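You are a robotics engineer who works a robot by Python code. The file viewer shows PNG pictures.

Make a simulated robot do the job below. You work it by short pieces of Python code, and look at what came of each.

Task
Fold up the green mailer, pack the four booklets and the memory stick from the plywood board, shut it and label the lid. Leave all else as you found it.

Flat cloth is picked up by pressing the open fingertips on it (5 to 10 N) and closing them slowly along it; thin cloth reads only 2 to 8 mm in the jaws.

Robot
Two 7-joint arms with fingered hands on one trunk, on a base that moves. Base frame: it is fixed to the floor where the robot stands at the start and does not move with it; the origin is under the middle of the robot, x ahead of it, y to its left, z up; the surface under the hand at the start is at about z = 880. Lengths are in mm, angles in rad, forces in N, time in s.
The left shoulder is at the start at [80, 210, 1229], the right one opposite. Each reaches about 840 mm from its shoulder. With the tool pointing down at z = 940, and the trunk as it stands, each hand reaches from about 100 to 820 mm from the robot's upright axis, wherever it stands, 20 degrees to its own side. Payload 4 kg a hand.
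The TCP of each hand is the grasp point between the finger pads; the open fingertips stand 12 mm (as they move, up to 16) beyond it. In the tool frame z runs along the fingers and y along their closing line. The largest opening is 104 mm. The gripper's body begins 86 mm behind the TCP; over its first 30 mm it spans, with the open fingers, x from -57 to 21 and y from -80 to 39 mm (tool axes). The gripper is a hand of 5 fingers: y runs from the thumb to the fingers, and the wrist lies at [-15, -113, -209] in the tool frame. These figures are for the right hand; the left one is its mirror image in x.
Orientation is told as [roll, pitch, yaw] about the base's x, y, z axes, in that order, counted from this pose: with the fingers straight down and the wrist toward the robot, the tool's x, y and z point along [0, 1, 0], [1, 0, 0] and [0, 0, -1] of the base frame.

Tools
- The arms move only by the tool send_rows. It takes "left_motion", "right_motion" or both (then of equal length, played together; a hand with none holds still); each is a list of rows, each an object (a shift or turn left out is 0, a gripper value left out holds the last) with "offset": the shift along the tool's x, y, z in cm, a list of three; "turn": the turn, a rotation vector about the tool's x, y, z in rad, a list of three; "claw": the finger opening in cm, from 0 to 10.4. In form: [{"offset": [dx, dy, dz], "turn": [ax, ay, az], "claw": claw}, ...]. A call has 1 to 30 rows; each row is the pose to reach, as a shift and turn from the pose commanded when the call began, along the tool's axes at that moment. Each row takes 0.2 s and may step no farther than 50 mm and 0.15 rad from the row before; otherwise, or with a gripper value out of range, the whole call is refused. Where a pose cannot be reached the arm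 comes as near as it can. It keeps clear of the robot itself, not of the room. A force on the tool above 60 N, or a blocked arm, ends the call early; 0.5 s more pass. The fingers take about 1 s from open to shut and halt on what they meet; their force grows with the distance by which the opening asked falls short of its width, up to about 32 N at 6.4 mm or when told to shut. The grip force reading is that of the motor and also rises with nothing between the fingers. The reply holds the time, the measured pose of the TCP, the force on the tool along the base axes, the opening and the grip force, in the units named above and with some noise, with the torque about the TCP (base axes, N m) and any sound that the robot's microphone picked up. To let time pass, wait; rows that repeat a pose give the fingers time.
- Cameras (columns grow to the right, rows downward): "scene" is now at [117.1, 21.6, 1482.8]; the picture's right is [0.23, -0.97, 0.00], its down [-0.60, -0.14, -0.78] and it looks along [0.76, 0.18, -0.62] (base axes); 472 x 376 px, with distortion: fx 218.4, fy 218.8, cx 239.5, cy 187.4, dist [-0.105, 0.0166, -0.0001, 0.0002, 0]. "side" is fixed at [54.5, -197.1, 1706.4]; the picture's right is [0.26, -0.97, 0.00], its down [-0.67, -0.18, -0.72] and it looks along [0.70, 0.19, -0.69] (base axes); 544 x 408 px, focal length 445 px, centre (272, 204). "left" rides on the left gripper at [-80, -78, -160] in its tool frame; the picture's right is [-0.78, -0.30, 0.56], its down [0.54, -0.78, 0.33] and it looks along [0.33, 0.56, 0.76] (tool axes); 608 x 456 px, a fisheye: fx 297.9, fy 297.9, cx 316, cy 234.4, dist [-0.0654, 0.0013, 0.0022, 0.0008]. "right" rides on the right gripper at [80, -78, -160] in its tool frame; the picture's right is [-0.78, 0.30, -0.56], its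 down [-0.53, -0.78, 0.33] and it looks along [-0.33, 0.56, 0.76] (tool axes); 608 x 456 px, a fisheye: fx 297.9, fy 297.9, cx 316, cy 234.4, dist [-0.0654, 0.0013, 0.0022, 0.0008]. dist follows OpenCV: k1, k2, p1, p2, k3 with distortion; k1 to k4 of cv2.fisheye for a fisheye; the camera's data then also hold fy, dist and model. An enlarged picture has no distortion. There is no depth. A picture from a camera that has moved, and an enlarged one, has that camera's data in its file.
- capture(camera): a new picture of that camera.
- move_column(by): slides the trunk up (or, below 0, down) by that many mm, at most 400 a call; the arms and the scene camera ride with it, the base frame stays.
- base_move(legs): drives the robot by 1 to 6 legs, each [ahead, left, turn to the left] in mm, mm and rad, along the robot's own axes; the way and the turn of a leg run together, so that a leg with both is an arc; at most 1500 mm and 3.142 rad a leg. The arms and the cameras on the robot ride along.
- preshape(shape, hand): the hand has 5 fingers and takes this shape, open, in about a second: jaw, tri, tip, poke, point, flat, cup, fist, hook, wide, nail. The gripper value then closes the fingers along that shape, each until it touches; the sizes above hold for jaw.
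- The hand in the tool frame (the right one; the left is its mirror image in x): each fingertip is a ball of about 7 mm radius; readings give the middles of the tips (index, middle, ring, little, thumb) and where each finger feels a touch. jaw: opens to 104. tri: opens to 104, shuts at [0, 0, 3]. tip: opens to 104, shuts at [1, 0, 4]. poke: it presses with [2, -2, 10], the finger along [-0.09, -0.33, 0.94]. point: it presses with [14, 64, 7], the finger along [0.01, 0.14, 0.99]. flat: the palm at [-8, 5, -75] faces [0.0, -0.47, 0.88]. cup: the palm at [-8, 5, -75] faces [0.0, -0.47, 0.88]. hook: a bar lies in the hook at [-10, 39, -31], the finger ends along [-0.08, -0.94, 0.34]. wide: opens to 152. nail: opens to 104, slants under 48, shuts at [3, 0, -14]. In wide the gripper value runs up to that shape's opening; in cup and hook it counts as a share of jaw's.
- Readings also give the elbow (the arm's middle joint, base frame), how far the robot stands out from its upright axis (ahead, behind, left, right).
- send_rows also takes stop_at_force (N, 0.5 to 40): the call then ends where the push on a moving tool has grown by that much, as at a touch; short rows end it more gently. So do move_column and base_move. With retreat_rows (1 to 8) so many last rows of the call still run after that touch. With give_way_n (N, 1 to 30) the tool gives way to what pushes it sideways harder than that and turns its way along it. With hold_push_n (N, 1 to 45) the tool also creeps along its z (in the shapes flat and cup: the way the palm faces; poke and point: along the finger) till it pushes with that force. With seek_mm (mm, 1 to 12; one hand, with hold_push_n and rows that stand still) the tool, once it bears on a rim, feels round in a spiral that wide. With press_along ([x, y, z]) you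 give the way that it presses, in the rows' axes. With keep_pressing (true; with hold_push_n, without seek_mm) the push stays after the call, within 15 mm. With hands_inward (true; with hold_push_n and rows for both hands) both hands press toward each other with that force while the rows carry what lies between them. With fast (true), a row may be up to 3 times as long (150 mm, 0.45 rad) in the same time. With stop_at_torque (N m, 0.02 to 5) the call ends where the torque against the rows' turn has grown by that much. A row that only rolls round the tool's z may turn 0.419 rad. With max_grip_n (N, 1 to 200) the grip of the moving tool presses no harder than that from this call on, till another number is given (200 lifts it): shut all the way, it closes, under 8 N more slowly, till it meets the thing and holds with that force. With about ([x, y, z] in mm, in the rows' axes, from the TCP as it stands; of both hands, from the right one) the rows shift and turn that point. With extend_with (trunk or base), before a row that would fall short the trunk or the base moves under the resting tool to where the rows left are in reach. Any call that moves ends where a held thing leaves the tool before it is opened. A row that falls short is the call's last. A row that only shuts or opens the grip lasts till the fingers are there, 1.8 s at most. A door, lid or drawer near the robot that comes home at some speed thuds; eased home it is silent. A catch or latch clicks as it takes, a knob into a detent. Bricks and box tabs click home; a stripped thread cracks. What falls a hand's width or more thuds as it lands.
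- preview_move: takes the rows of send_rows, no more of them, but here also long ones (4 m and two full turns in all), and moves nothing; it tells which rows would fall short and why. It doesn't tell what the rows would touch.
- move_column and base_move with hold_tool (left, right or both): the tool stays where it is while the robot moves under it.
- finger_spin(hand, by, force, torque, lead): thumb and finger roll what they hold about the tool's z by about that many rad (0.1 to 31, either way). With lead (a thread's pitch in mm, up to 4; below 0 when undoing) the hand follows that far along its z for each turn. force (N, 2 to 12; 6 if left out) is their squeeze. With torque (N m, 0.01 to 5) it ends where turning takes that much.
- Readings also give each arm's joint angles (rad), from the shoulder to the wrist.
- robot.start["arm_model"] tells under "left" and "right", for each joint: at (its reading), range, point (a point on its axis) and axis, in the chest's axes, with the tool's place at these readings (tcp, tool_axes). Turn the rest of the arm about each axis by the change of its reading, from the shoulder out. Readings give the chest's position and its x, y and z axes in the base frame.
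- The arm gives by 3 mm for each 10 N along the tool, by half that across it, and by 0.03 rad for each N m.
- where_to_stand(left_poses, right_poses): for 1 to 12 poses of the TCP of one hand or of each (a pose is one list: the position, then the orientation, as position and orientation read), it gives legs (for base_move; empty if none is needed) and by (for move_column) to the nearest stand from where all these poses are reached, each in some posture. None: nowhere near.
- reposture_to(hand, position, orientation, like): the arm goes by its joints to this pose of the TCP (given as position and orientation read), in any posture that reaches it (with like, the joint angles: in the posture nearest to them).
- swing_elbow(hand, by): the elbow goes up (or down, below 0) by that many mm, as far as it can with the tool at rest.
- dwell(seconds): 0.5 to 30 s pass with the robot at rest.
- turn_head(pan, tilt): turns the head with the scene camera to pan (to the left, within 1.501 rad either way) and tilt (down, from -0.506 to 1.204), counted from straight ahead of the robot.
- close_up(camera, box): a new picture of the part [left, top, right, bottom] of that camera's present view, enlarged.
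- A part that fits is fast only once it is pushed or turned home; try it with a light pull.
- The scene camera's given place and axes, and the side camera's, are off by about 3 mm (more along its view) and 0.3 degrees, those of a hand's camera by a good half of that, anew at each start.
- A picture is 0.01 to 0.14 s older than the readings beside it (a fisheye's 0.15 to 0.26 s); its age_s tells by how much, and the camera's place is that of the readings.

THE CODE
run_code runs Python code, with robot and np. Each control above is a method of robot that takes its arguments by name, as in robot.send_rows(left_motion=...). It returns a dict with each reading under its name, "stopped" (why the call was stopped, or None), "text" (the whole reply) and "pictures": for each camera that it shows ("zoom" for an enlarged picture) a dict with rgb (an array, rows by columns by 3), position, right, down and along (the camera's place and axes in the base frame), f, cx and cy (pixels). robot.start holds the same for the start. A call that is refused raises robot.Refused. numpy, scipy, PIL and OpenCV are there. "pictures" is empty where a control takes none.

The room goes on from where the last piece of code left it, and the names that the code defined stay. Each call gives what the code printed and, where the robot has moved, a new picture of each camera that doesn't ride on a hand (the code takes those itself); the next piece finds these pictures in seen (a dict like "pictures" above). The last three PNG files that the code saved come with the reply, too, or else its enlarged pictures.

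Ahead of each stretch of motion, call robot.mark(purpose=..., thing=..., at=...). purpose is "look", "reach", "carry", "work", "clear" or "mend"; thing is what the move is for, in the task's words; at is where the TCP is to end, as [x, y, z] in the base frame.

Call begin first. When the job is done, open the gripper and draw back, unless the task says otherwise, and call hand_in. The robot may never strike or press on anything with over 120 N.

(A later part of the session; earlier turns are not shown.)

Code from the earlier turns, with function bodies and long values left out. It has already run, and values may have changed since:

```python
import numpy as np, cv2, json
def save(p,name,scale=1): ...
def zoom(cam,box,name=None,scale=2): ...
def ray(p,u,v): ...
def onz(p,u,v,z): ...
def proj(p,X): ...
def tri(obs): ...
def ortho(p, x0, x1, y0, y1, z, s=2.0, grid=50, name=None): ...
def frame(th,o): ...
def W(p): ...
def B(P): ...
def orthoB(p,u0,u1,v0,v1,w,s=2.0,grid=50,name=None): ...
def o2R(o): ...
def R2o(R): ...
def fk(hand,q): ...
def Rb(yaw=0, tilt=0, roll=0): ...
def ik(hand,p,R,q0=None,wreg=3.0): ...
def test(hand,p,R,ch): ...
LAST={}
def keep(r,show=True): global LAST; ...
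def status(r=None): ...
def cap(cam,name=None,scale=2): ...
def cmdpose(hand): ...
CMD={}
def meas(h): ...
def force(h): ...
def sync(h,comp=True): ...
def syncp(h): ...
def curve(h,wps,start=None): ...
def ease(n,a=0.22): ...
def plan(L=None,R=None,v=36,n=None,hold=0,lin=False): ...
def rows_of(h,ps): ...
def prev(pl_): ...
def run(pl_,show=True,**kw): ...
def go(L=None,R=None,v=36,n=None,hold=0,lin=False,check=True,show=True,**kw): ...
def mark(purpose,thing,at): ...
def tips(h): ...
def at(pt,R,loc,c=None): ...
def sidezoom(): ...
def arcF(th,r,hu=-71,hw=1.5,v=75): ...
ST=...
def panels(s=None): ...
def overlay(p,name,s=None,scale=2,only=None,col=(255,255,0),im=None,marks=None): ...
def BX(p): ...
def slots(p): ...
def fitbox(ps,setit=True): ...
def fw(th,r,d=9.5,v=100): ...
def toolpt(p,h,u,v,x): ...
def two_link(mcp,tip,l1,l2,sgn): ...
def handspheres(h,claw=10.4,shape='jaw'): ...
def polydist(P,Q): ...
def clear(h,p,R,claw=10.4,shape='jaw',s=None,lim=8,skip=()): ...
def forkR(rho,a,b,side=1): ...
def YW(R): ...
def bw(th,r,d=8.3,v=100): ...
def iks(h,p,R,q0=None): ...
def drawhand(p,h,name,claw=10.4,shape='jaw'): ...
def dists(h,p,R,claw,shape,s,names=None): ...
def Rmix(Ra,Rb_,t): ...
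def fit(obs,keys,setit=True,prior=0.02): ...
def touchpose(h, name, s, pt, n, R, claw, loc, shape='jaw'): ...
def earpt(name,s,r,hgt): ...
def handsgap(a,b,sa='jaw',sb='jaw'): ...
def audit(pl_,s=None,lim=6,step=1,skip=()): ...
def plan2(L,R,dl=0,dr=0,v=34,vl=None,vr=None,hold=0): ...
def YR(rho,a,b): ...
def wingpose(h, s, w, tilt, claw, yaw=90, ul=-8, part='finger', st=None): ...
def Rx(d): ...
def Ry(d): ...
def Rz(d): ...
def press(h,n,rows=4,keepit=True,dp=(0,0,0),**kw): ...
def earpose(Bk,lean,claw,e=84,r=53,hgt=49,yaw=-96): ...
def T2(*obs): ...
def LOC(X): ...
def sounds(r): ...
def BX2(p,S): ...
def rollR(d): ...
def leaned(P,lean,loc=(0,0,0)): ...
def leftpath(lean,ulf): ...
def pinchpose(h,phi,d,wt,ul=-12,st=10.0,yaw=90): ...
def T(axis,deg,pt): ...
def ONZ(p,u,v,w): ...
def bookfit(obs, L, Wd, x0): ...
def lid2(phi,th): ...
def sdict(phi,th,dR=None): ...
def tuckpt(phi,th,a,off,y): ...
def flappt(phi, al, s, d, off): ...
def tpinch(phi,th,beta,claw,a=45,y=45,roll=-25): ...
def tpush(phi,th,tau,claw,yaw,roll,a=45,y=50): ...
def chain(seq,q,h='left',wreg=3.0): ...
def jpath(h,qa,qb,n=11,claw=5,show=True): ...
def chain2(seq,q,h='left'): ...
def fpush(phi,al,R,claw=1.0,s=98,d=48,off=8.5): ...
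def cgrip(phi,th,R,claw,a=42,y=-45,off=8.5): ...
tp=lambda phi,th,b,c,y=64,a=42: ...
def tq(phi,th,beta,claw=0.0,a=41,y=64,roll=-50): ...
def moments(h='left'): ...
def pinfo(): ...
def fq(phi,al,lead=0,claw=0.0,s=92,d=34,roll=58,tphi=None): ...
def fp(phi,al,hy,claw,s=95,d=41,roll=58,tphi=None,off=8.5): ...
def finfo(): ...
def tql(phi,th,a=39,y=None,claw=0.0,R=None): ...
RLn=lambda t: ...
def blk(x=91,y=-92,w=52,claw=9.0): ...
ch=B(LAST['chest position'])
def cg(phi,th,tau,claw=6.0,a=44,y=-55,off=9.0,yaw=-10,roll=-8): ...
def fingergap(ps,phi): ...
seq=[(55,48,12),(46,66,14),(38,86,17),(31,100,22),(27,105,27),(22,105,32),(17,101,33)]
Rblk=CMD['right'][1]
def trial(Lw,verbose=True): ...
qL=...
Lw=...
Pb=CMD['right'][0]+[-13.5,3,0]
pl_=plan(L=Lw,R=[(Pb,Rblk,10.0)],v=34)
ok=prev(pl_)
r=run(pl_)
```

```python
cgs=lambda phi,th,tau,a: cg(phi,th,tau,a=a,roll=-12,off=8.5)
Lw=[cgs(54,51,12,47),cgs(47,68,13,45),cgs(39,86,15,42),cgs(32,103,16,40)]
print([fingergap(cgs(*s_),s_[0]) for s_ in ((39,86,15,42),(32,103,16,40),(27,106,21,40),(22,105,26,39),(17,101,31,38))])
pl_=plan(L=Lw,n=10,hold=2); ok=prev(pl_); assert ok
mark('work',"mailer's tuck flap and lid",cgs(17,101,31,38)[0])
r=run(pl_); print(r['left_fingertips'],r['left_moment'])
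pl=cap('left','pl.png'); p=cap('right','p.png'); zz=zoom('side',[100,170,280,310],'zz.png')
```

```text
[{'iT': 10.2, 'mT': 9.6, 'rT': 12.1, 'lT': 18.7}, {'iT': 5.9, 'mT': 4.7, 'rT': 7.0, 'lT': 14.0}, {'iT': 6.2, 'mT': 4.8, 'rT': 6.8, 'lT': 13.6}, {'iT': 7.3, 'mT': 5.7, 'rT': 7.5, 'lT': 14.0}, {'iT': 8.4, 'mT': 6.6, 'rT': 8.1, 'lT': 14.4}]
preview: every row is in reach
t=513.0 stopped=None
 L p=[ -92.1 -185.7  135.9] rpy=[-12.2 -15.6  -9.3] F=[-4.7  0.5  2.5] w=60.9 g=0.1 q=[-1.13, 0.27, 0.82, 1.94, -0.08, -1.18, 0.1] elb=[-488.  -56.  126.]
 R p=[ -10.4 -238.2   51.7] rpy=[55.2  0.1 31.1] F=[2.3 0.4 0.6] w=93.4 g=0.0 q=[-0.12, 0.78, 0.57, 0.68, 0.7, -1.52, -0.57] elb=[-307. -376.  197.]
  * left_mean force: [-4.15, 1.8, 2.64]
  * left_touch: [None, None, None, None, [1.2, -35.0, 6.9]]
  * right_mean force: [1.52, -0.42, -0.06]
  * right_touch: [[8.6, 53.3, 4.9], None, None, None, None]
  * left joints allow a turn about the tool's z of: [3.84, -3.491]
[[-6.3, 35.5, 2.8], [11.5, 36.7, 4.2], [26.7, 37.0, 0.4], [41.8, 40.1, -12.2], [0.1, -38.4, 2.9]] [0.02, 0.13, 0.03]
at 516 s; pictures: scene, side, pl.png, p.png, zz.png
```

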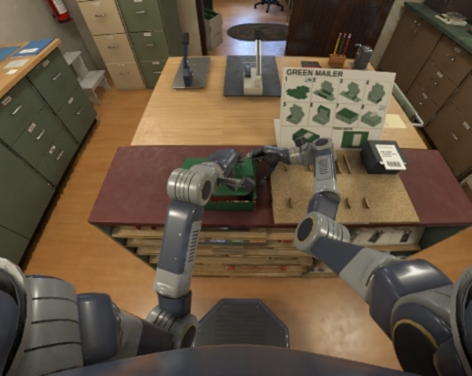

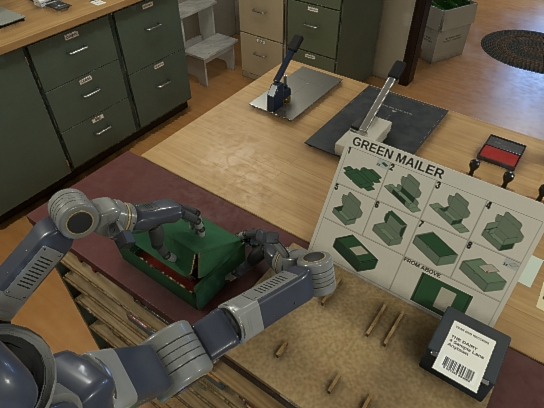

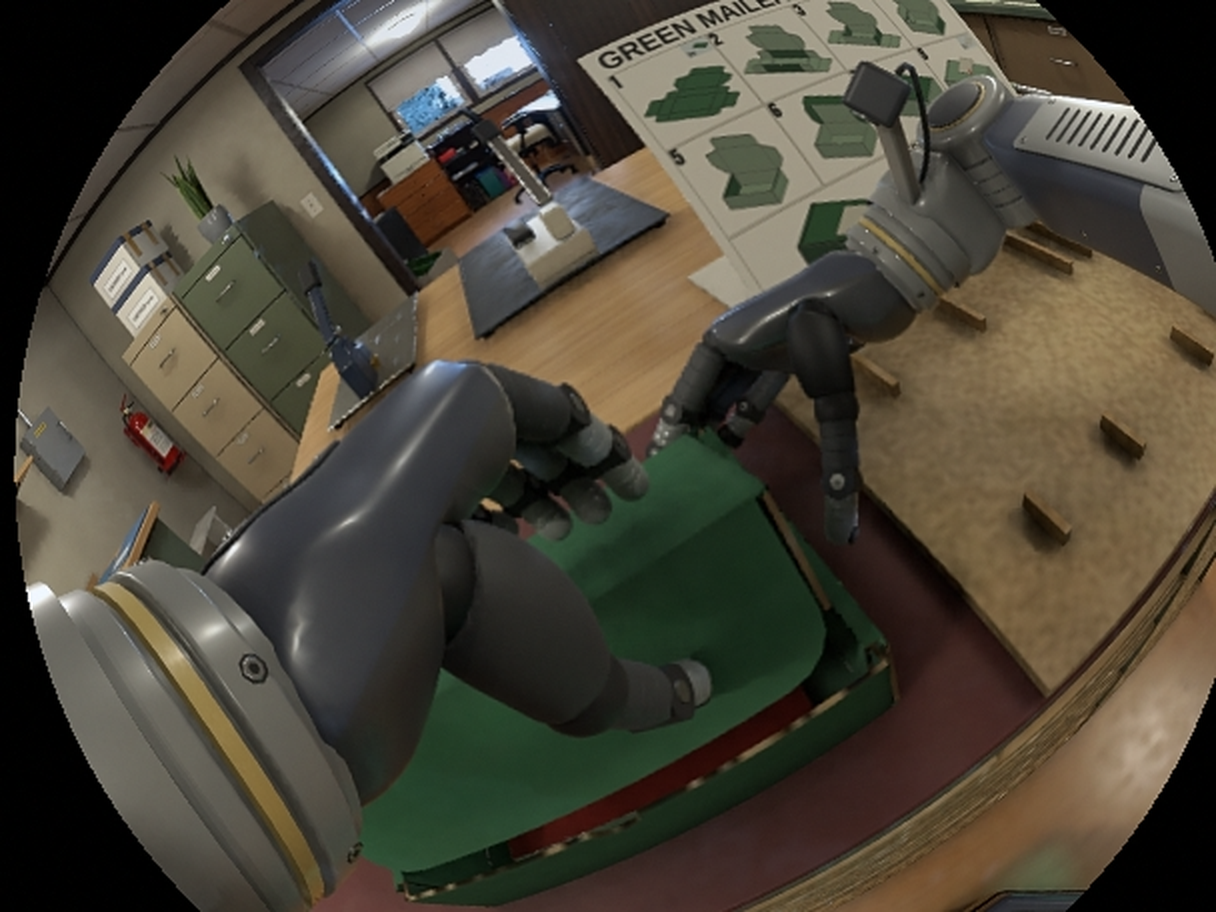

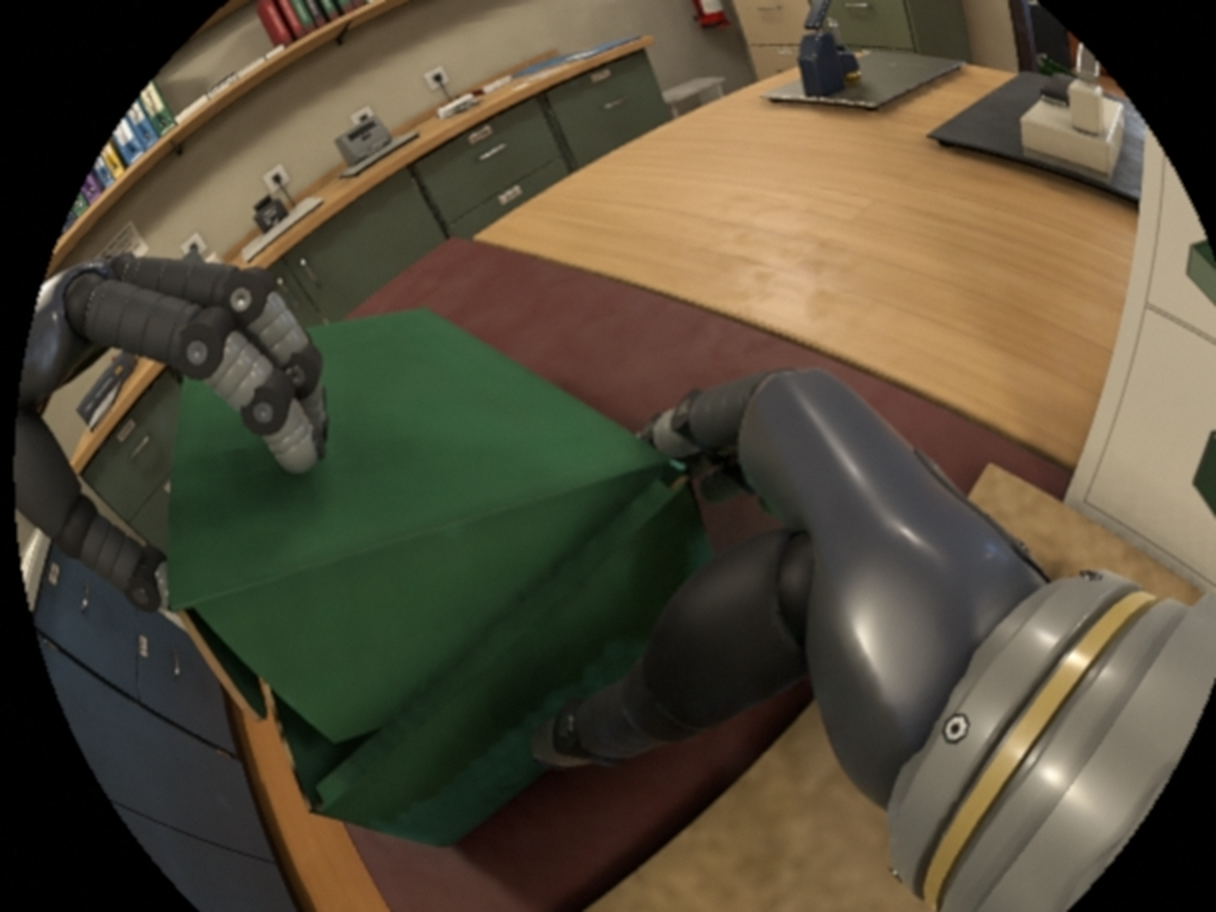

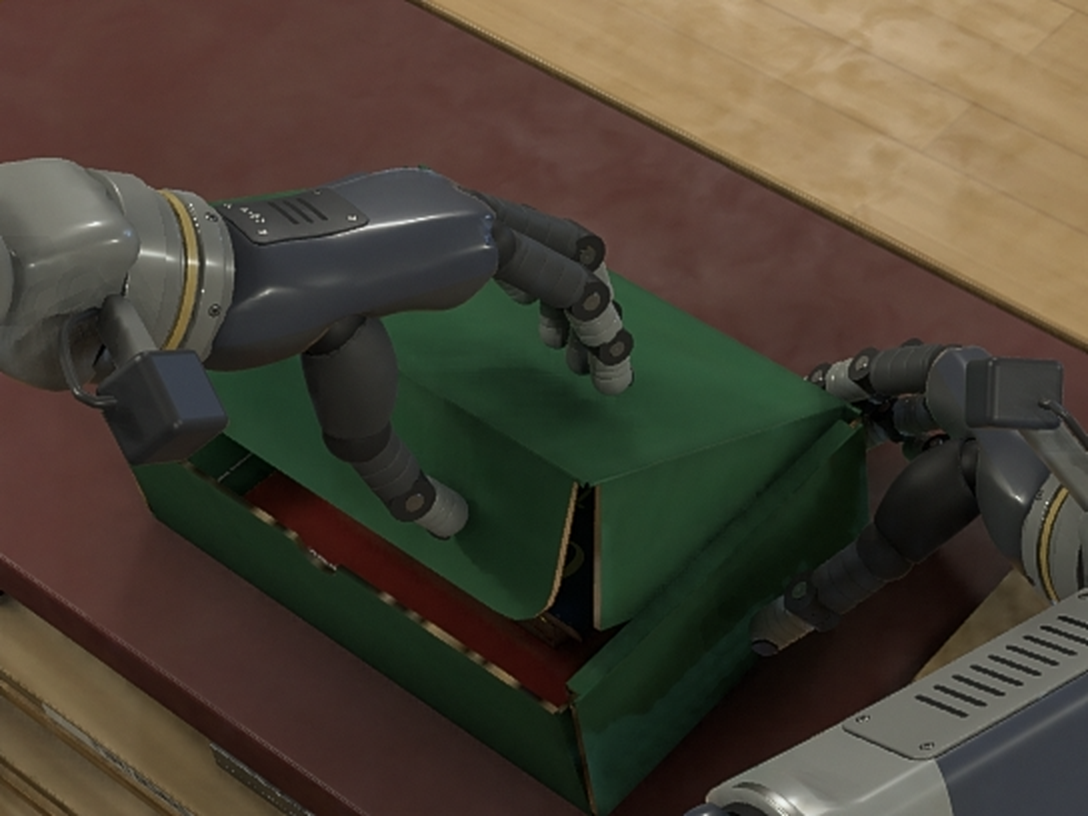

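```python
ST.update(lid=61,tuck=100)
fit([(p,'lid',1,172,609),(p,'dR',4,334,741),(p,'F',0,447,846),(p,'F',1,313,810),(p,'B',2,421,309),(pl,'F',1,890,660),(pl,'F',0,894,704),(pl,'F',5,403,896),(pl,'lid',1,765,487),(pl,'tuck',3,790,688),(pl,'tuck',4,400,871),(zz,'lid',1,588,485),(zz,'tuck',3,513,618),(zz,'F',1,573,712),(zz,'F',6,152,515)],['u','v','yaw','lid','tuck','F','Bk'])
phi=180-ST['Bk']-ST['lid']; print(phi); overlay(pl,'a.png'); overlay(zz,'b.png');
Pm,Rm=meas('left'); H,el,nl,C,et,nt=lid2(phi,ST['tuck']); Y=LOC(Pm+Rm@np.array(LAST['left_touch'][4])); print(Y,(Y[[0,2]]-C)@et,(Y[[0,2]]-C)@nt,'tip',C+65*et, 'wall',LOC(panels()['F'][1]))
print(fingergap((Pm,Rm,6.0),phi))
```

```text
{'u': -57.8, 'v': -120.4, 'yaw': 0.0, 'lid': 62.6, 'tuck': 91.7, 'F': 87.1, 'Bk': 86.3} err [1.3 2.1 1.3 0.6 3.3 0.8 3.2 0.6 1.  1.7 7.8 2.6 7.6 3.7 3.1]
31.02874375323428
[-65.8 -60.4 119.8] 39.05110275424523 -0.8392106867138335 tip [-79.2  97.5] wall [ -82.7 -121.    74.4]
{'iT': 7.3, 'mT': 5.9, 'rT': 8.0, 'lT': 14.9}
at 516 s; pictures: a.png, b.png
```

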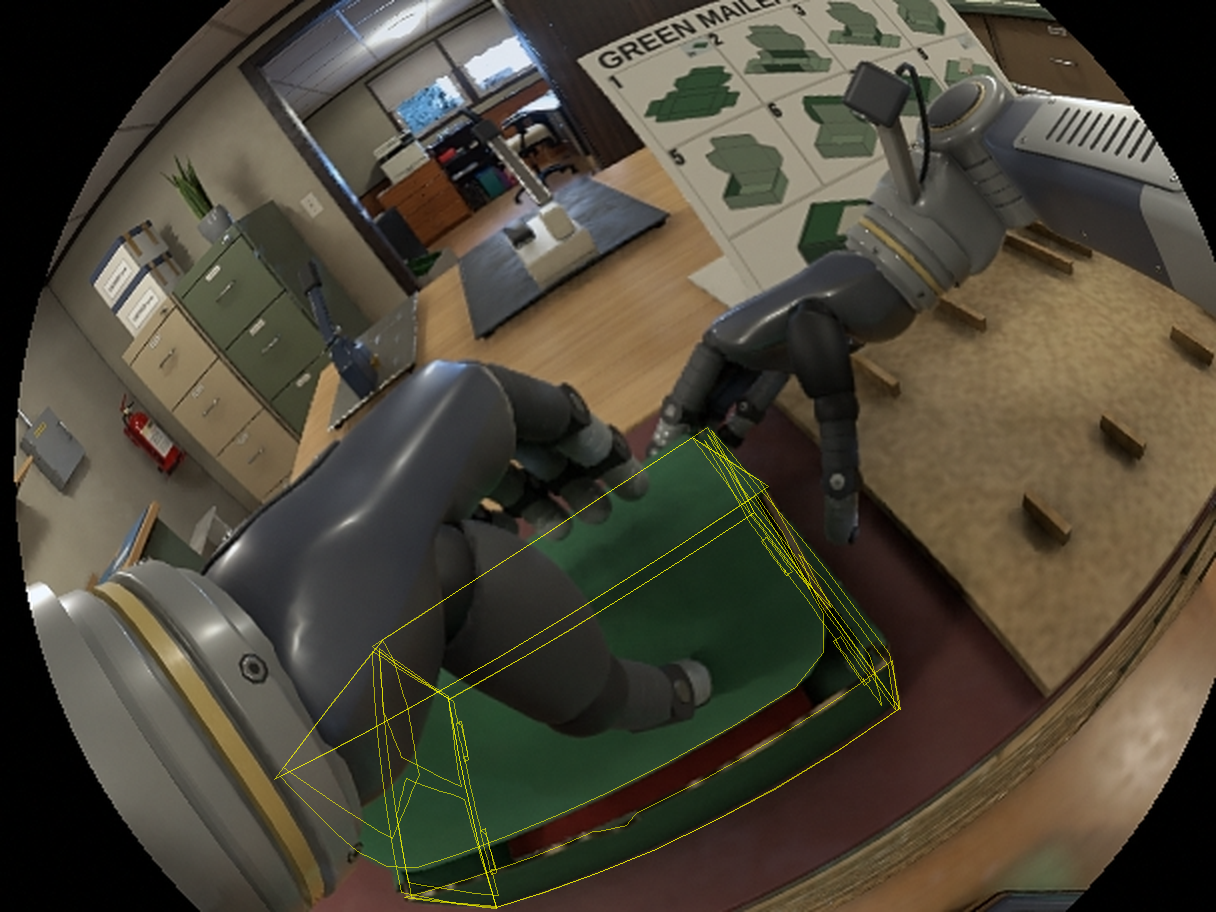

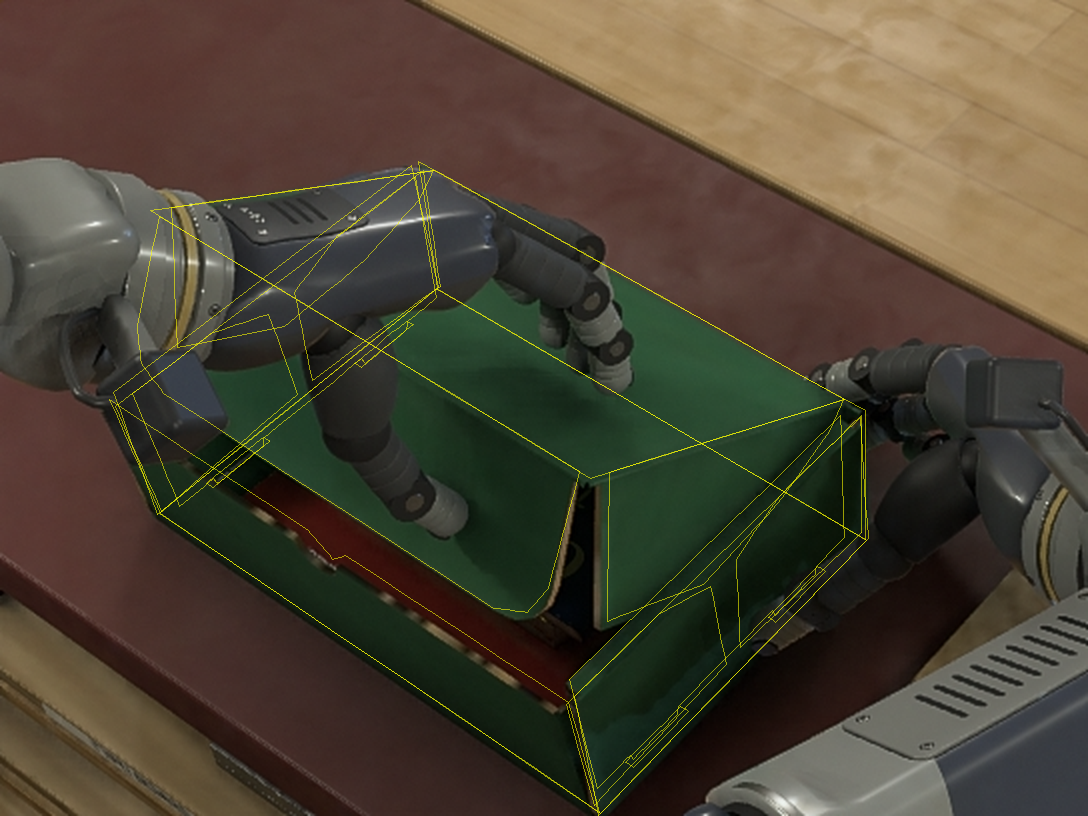

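```python
yw=ST['yaw']; TH=np.array([0,-38,3.]); P0,R0_=CMD['left']; T0=P0+R0_@TH
def thp(dx,dw,tau): R=Rb(0.7-10,tau,-12); return (T0+[dx,0,dw]-R@TH,R,6.0)
Lw=[thp(3,-10,15),thp(3,-22,19),thp(-1.5,-35,22)]
print([fingergap(a_,f) for a_,f in zip(Lw,(27.3,23,18.2))])
pl_=plan(L=Lw,n=7,hold=2); ok=prev(pl_); assert ok
r=run(pl_,stop_at_force=8); print(r['left_fingertips'],r['left_moment'])
pl=cap('left','pl.png'); p=cap('right','p.png'); zz=zoom('side',[100,170,280,310],'zz.png')
```

```text
[{'iT': 6.6, 'mT': 4.8, 'rT': 6.8, 'lT': 14.1}, {'iT': 6.5, 'mT': 4.6, 'rT': 6.3, 'lT': 13.5}, {'iT': 3.4, 'mT': 1.1, 'rT': 2.7, 'lT': 9.8}]
preview: every row is in reach
t=520.8 stopped=None
 L p=[ -94.  -185.8  104.1] rpy=[-11.7 -21.9  -9.4] F=[-4.3  0.2  2.2] w=57.6 g=0.0 q=[-1.21, 0.05, 0.79, 1.91, -0.09, -0.9, 0.27] elb=[-516.    3.  122.]
 R p=[  -8.3 -237.6   53.1] rpy=[55.2 -0.1 30.7] F=[5.3 0.  0.3] w=93.8 g=0.0 q=[-0.12, 0.78, 0.57, 0.69, 0.7, -1.51, -0.57] elb=[-307. -376.  197.]
  * left_mean force: [-3.55, 1.72, 2.22]
  * left_touch: [None, [14.9, 36.6, 11.9], None, None, [2.8, -30.4, 4.2]]
  * right_mean force: [4.75, -1.61, 0.71]
  * right_touch: [[7.3, 47.2, 7.3], None, None, None, None]
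  * left joints allow a turn about the tool's z of: [4.189, -3.665]
[[-6.3, 35.5, 2.8], [11.5, 36.7, 4.2], [26.7, 37.0, 0.4], [41.8, 40.1, -12.2], [-0.1, -36.1, 2.6]] [0.05, 0.06, -0.01]
at 521 s; pictures: scene, side, pl.png, p.png, zz.png
```

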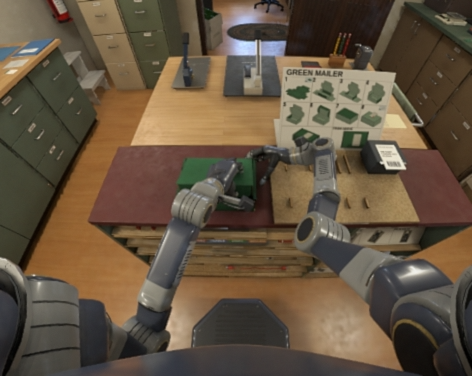

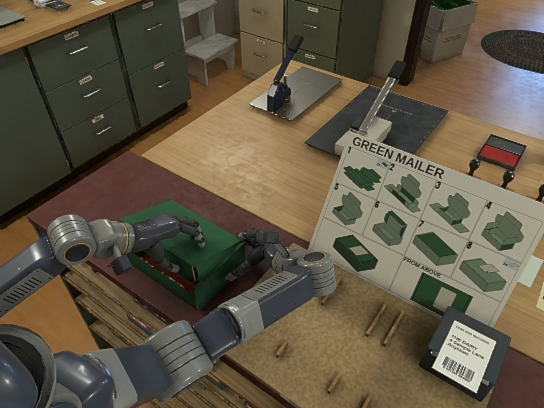

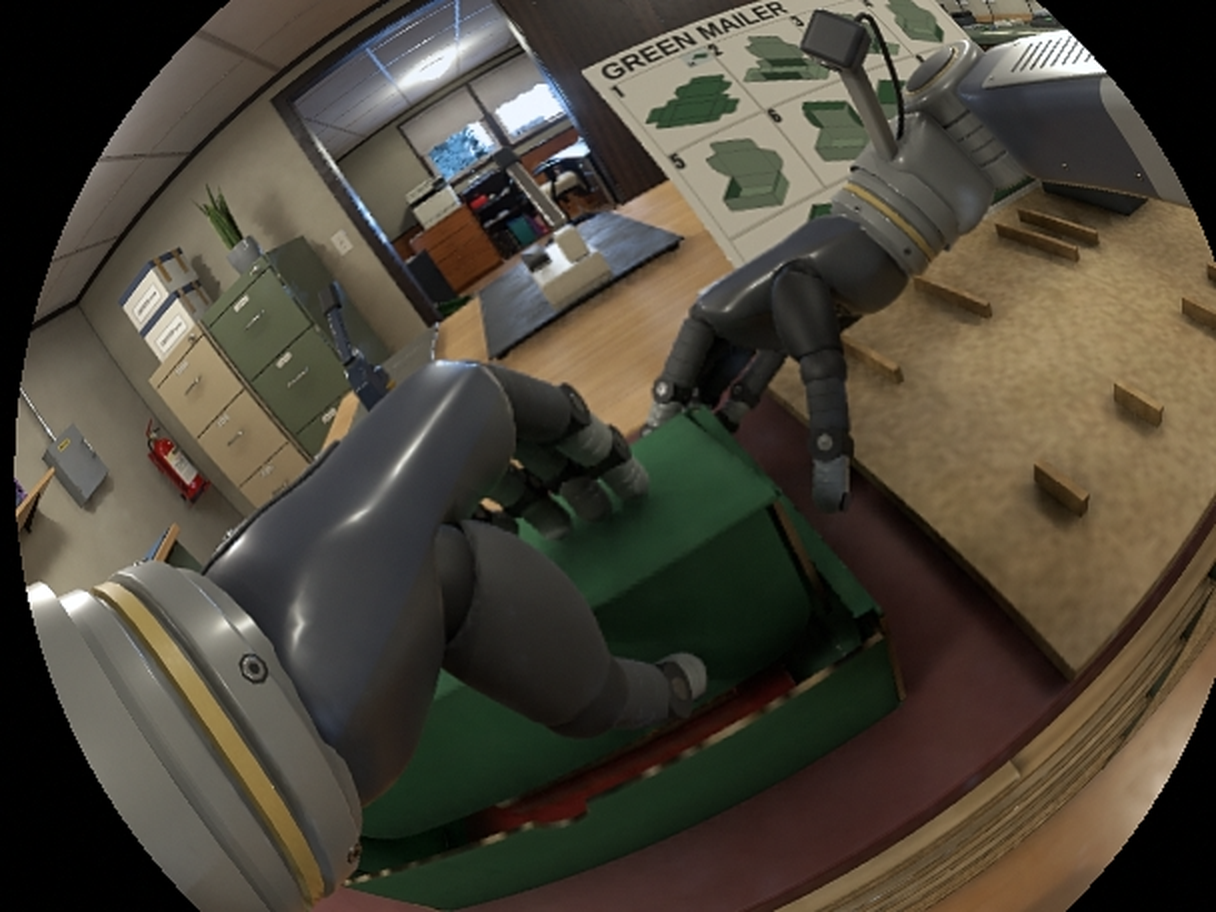

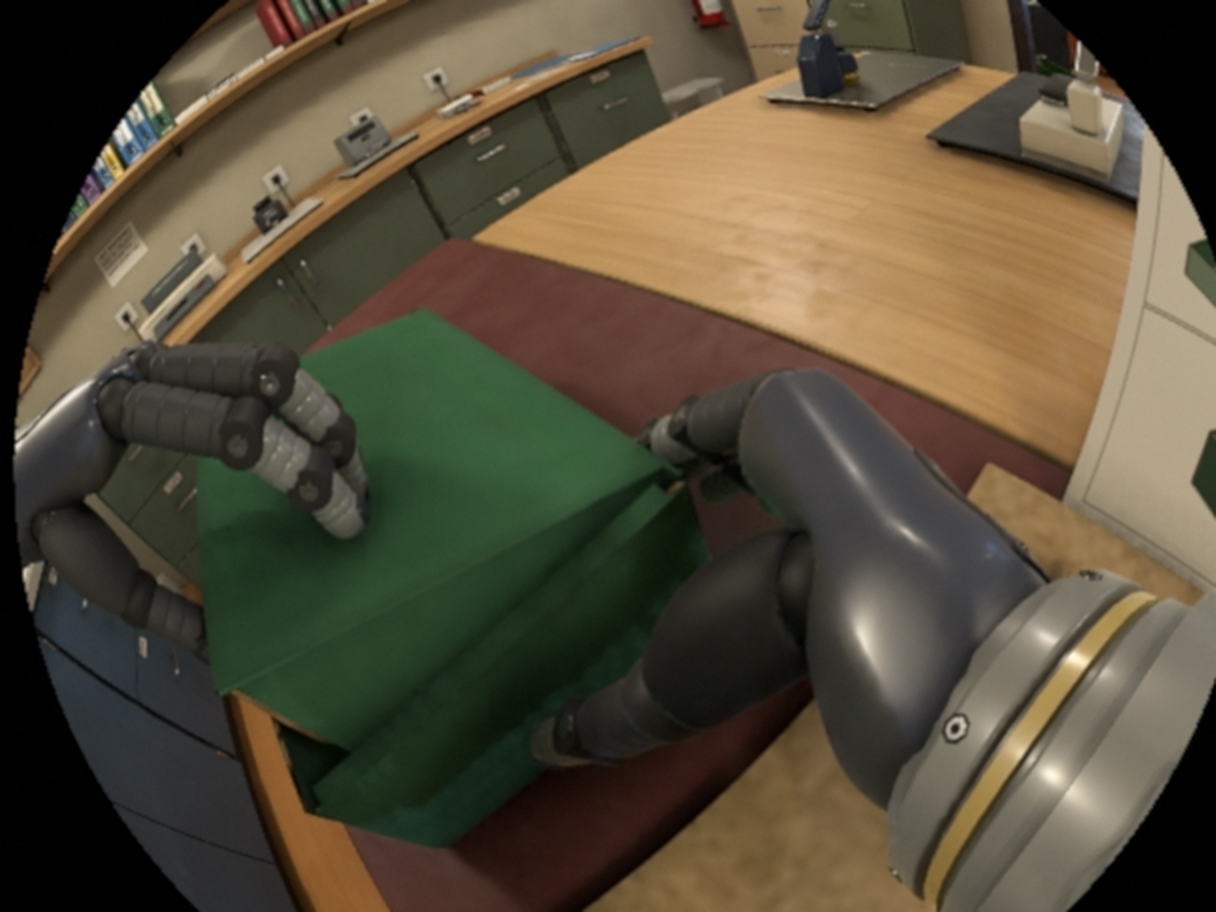

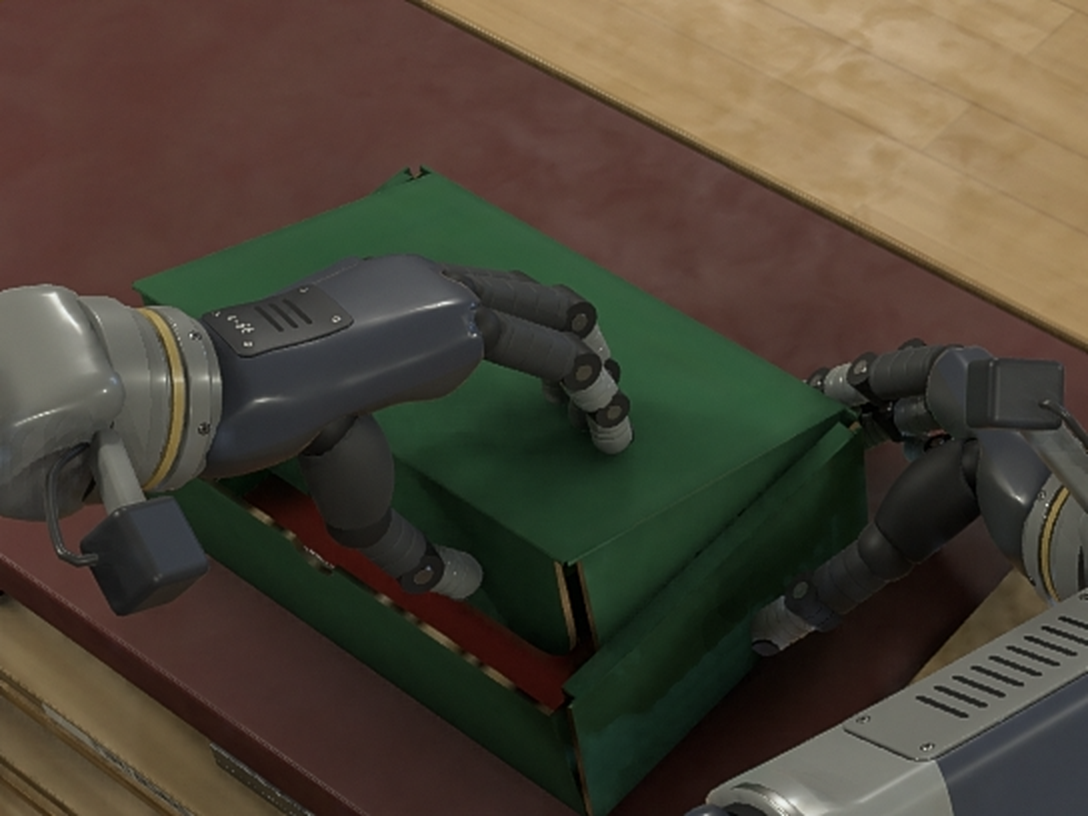

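```python
MT=np.array([11.5,36.7,4.2]); P0,R0_=CMD['left']; M0=P0+R0_@MT; print(LOC(M0))
def mp(x,w_,tau,c=6.0): R=Rb(0.7-10,tau,-8); return (BX((x,LOC(M0)[1]+2,w_))-R@MT,R,c)
Lw=[mp(-4,103,11),mp(-8,93,1),mp(-11,83,-7)]
for a_,f in zip(Lw,(12,6,0)): print(fingergap(a_,f),clear('left',*a_,s=sdict(f,86,90),lim=12,skip=('lid',)))
pl_=plan(L=Lw,n=8,hold=3); ok=prev(pl_); assert ok
mark('work',"mailer's lid",Lw[-1][0])
r=run(pl_,stop_at_force=16); print(r['left_fingertips'],r['left_moment'])
pl=cap('left','pl.png'); p=cap('right','p.png'); zz=zoom('side',[100,170,280,310],'zz.png')
```

```text
[  3.8 -58.5 111.2]
{'iT': 2.9, 'mT': 0.9, 'rT': 3.2, 'lT': 12.5} t2:tuck=-1 tT:tuck=-1 t2:F=8 tT:F=9
{'iT': 2.5, 'mT': -0.0, 'rT': 2.0, 'lT': 11.8} t2:tuck=6 tT:tuck=6 t2:F=11 tT:F=11
{'iT': 2.4, 'mT': -0.4, 'rT': 1.2, 'lT': 10.9} t2:F=12 tT:F=12
preview: every row is in reach
t=523.5 stopped=None
 L p=[-107.4 -184.1   94.2] rpy=[-8.1  6.9 -9.2] F=[-1.1  0.1  3.3] w=58.8 g=0.1 q=[-1.03, 0.52, 0.81, 1.73, -0.26, -1.54, 0.01] elb=[-447. -114.  156.]
 R p=[ -12.  -236.3   52.7] rpy=[55.2 -0.2 31.1] F=[1.5 1.  1.3] w=93.4 g=0.0 q=[-0.12, 0.78, 0.57, 0.69, 0.7, -1.52, -0.57] elb=[-303. -373.  196.]
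  * left_mean force: [-0.34, -0.05, 3.5]
  * left_touch: [None, [15.7, 35.2, 12.2], None, None, None]
  * right_mean force: [1.81, -0.72, 0.33]
  * right_touch: [[6.8, 41.2, 7.9], None, None, None, None]
  * left joints allow a turn about the tool's z of: [3.316, -2.967]
[[-6.2, 36.6, 4.3], [11.1, 35.7, 4.5], [26.7, 37.0, 0.4], [41.8, 40.1, -12.2], [0.0, -37.7, 2.9]] [-0.02, -0.12, 0.0]
at 527 s; pictures: scene, side, pl.png, p.png, zz.png
```

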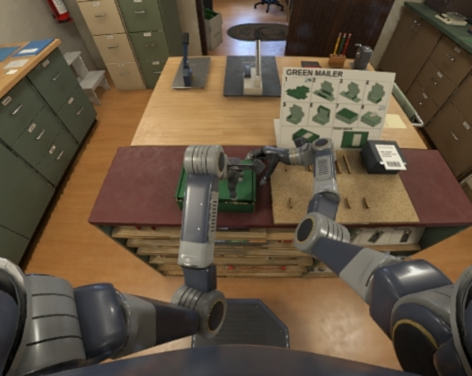

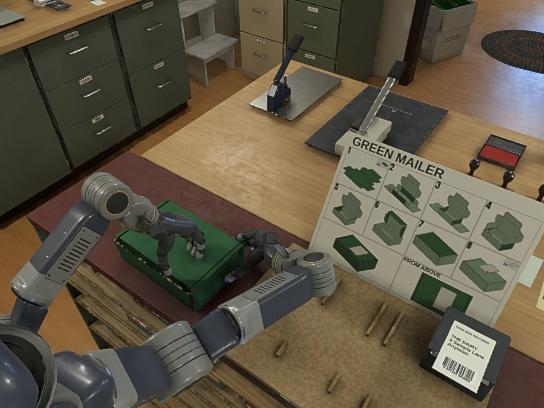

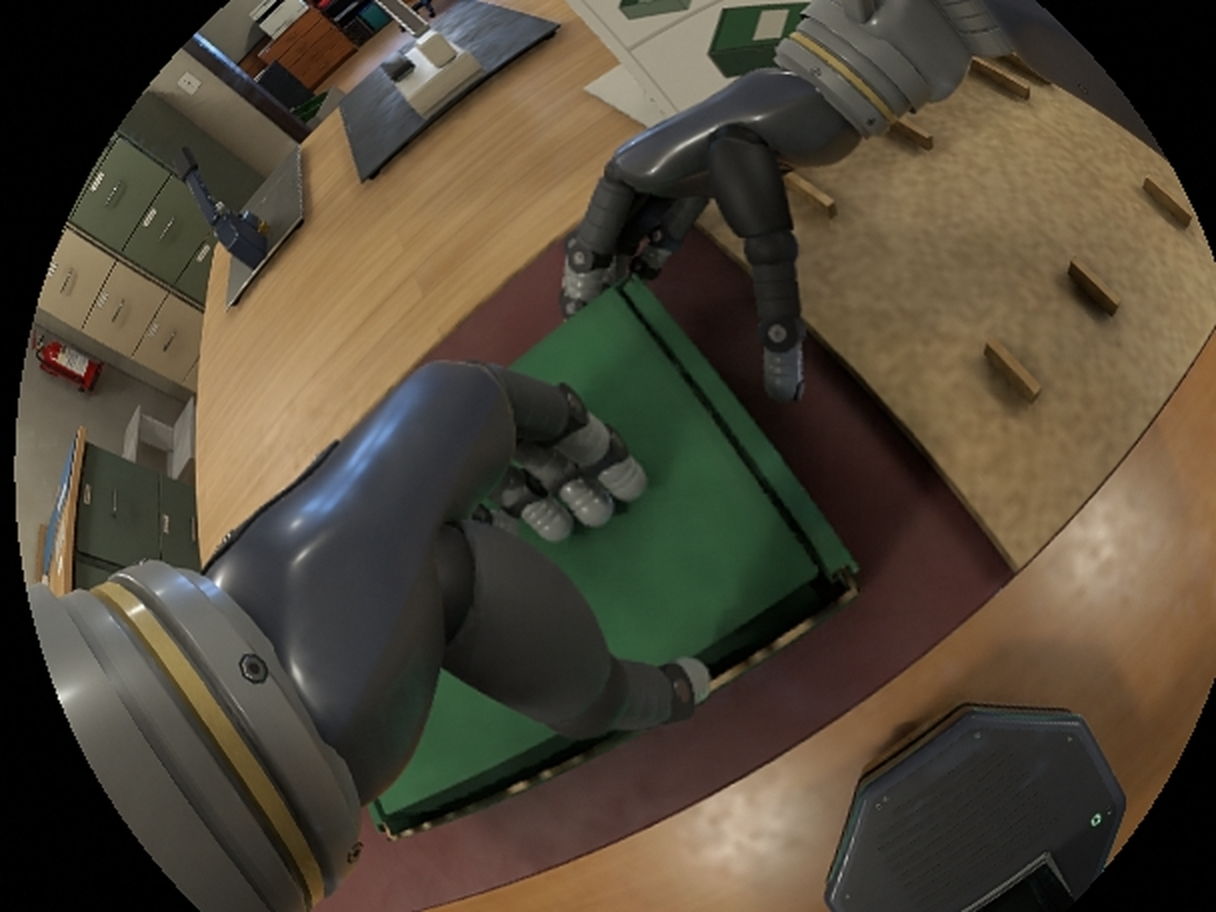

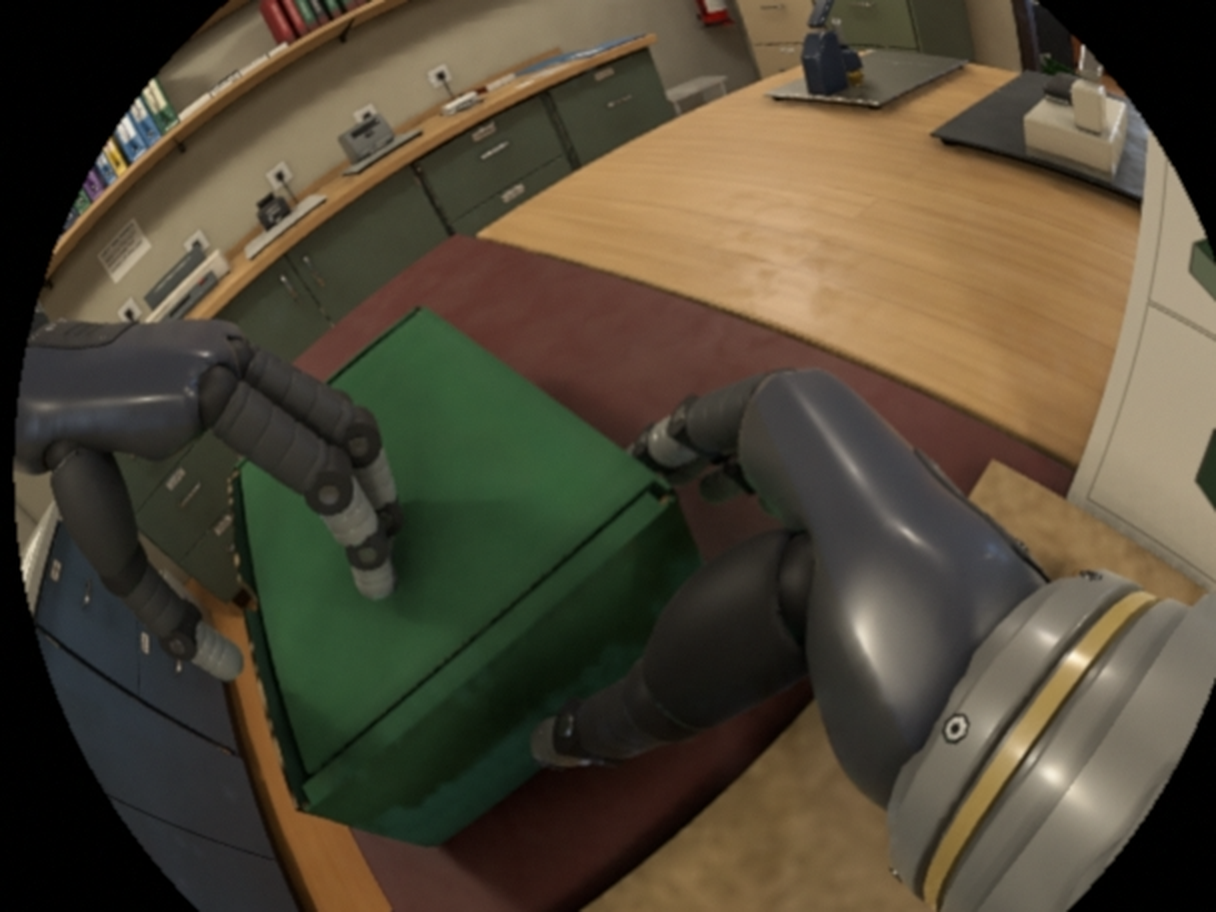

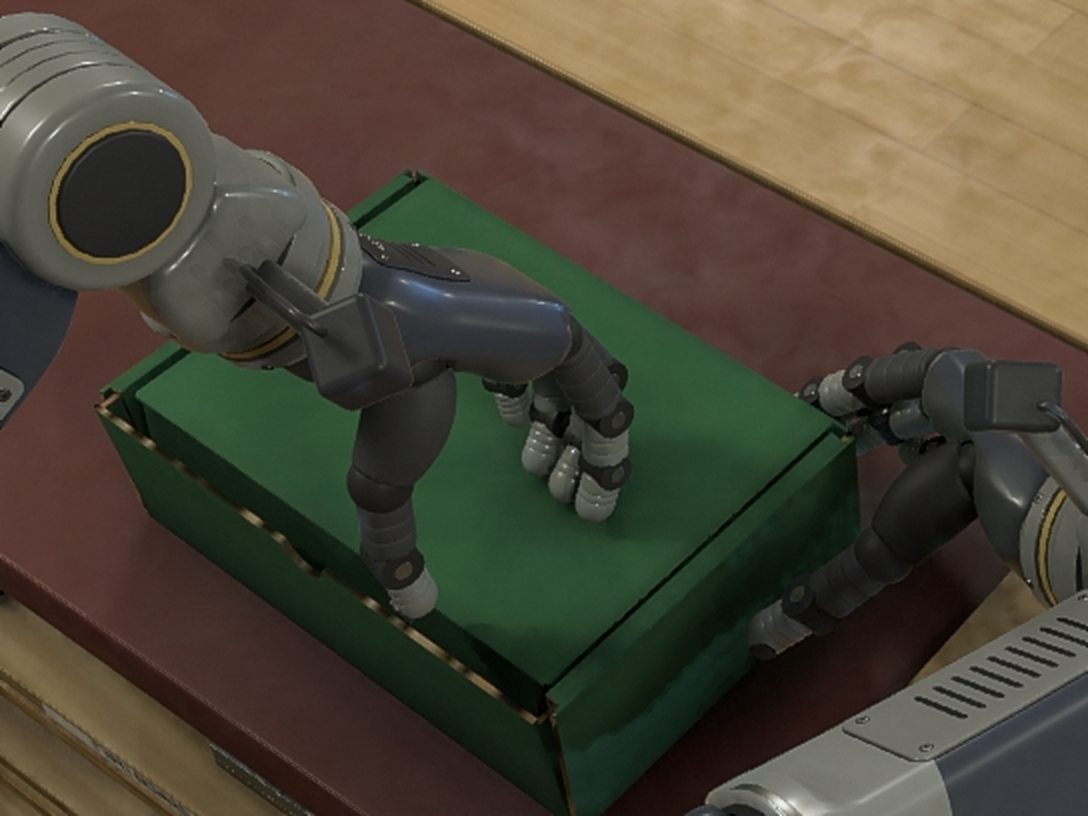

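```python
P0,R0_=CMD['left']
r=go(L=[(P0+[0,0,-9],R0_,6.0)],n=4,lin=True,hold=2,stop_at_force=7)
Pm,Rm=meas('left'); print([np.round(LOC(Pm+Rm@np.array(t)),1) for t in r['left_touch'] if t])
zz=zoom('side',[100,170,280,310],'zz.png')
```

```text
preview: every row is in reach
t=530.3 stopped=stopped in row 5 (left hand): the force on the tool changed by as much as was asked; the commanded pose now lies on the row's line, as far along as the tool got
 L p=[-107.1 -184.5   92. ] rpy=[-8.   6.1 -9.1] F=[-1.4  0.4  2.8] w=59.5 g=0.1 q=[-1.04, 0.5, 0.81, 1.73, -0.26, -1.52, 0.02] elb=[-450. -111.  152.]
 R p=[ -12.4 -236.2   52.5] rpy=[55.2 -0.2 31.3] F=[-0.  -0.2 -0.1] w=95.1 g=0.0 q=[-0.12, 0.78, 0.57, 0.69, 0.7, -1.52, -0.57] elb=[-303. -373.  196.]
  * left_touch: [None, [15.7, 36.2, 11.2], None, None, None]
  * left joints allow a turn about the tool's z of: [3.316, -2.967]
  * stopped in row 5 (left hand): the force on the tool changed by as much as was asked; the commanded pose now lies on the row's line, as far along as the tool got
[array([-13. , -55.8,  74.9])]
at 530 s; pictures: scene, side, zz.png
```

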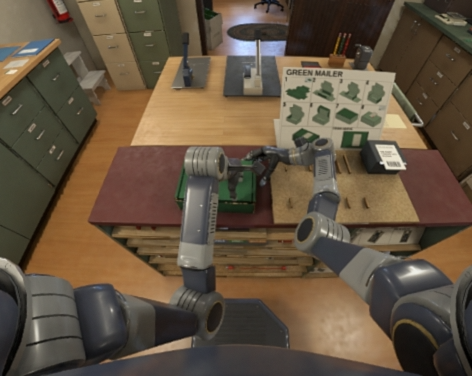

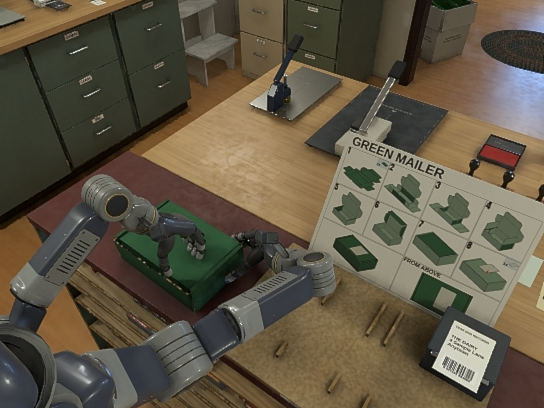

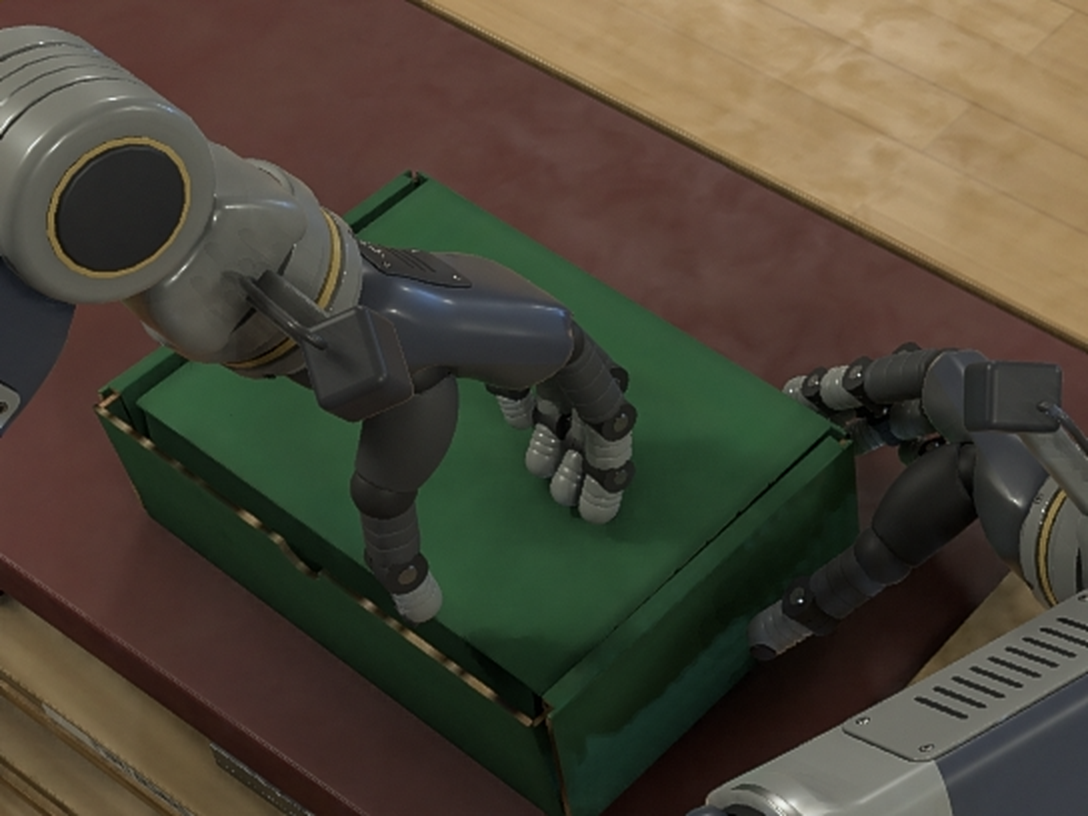

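```python
P0,R0_=CMD['left']
Rh=Rb(-35,10,-10)
Lw=[(P0+[0,4,22],R0_,6.0),(BX((-35,95,150)),Rh,3.0)]
pl_=plan(L=Lw,v=26,hold=3); ok=audit(pl_,s=sdict(0,84,90),lim=-3); assert ok
mark('clear',"mailer's lid",Lw[-1][0])
r=run(pl_)
pl=cap('left','pl.png'); p=cap('right','p.png'); zz=zoom('side',[100,170,280,310],'zz.png')
```

```text
preview: every row is in reach
t=533.2 stopped=None
 L p=[-96.  -27.  149.8] rpy=[-10.3  -9.9 -34.9] F=[-0.4 -0.1  0.3] w=30.5 g=0.1 q=[-0.46, 0.58, 0.95, 1.81, 0.35, -1.88, -0.89] elb=[-370.  -73.  166.]
 R p=[ -12.5 -236.5   52.8] rpy=[55.2 -0.1 31.3] F=[-0.5 -0.2  0.4] w=95.1 g=0.0 q=[-0.12, 0.77, 0.57, 0.69, 0.7, -1.52, -0.57] elb=[-303. -373.  196.]
  * left_mean force: [0.06, -0.12, 0.11]
  * right_mean force: [0.16, -0.12, 0.06]
  * left joints allow a turn about the tool's z of: [2.967, -4.189]
at 533 s; pictures: scene, side, pl.png, p.png, zz.png
```

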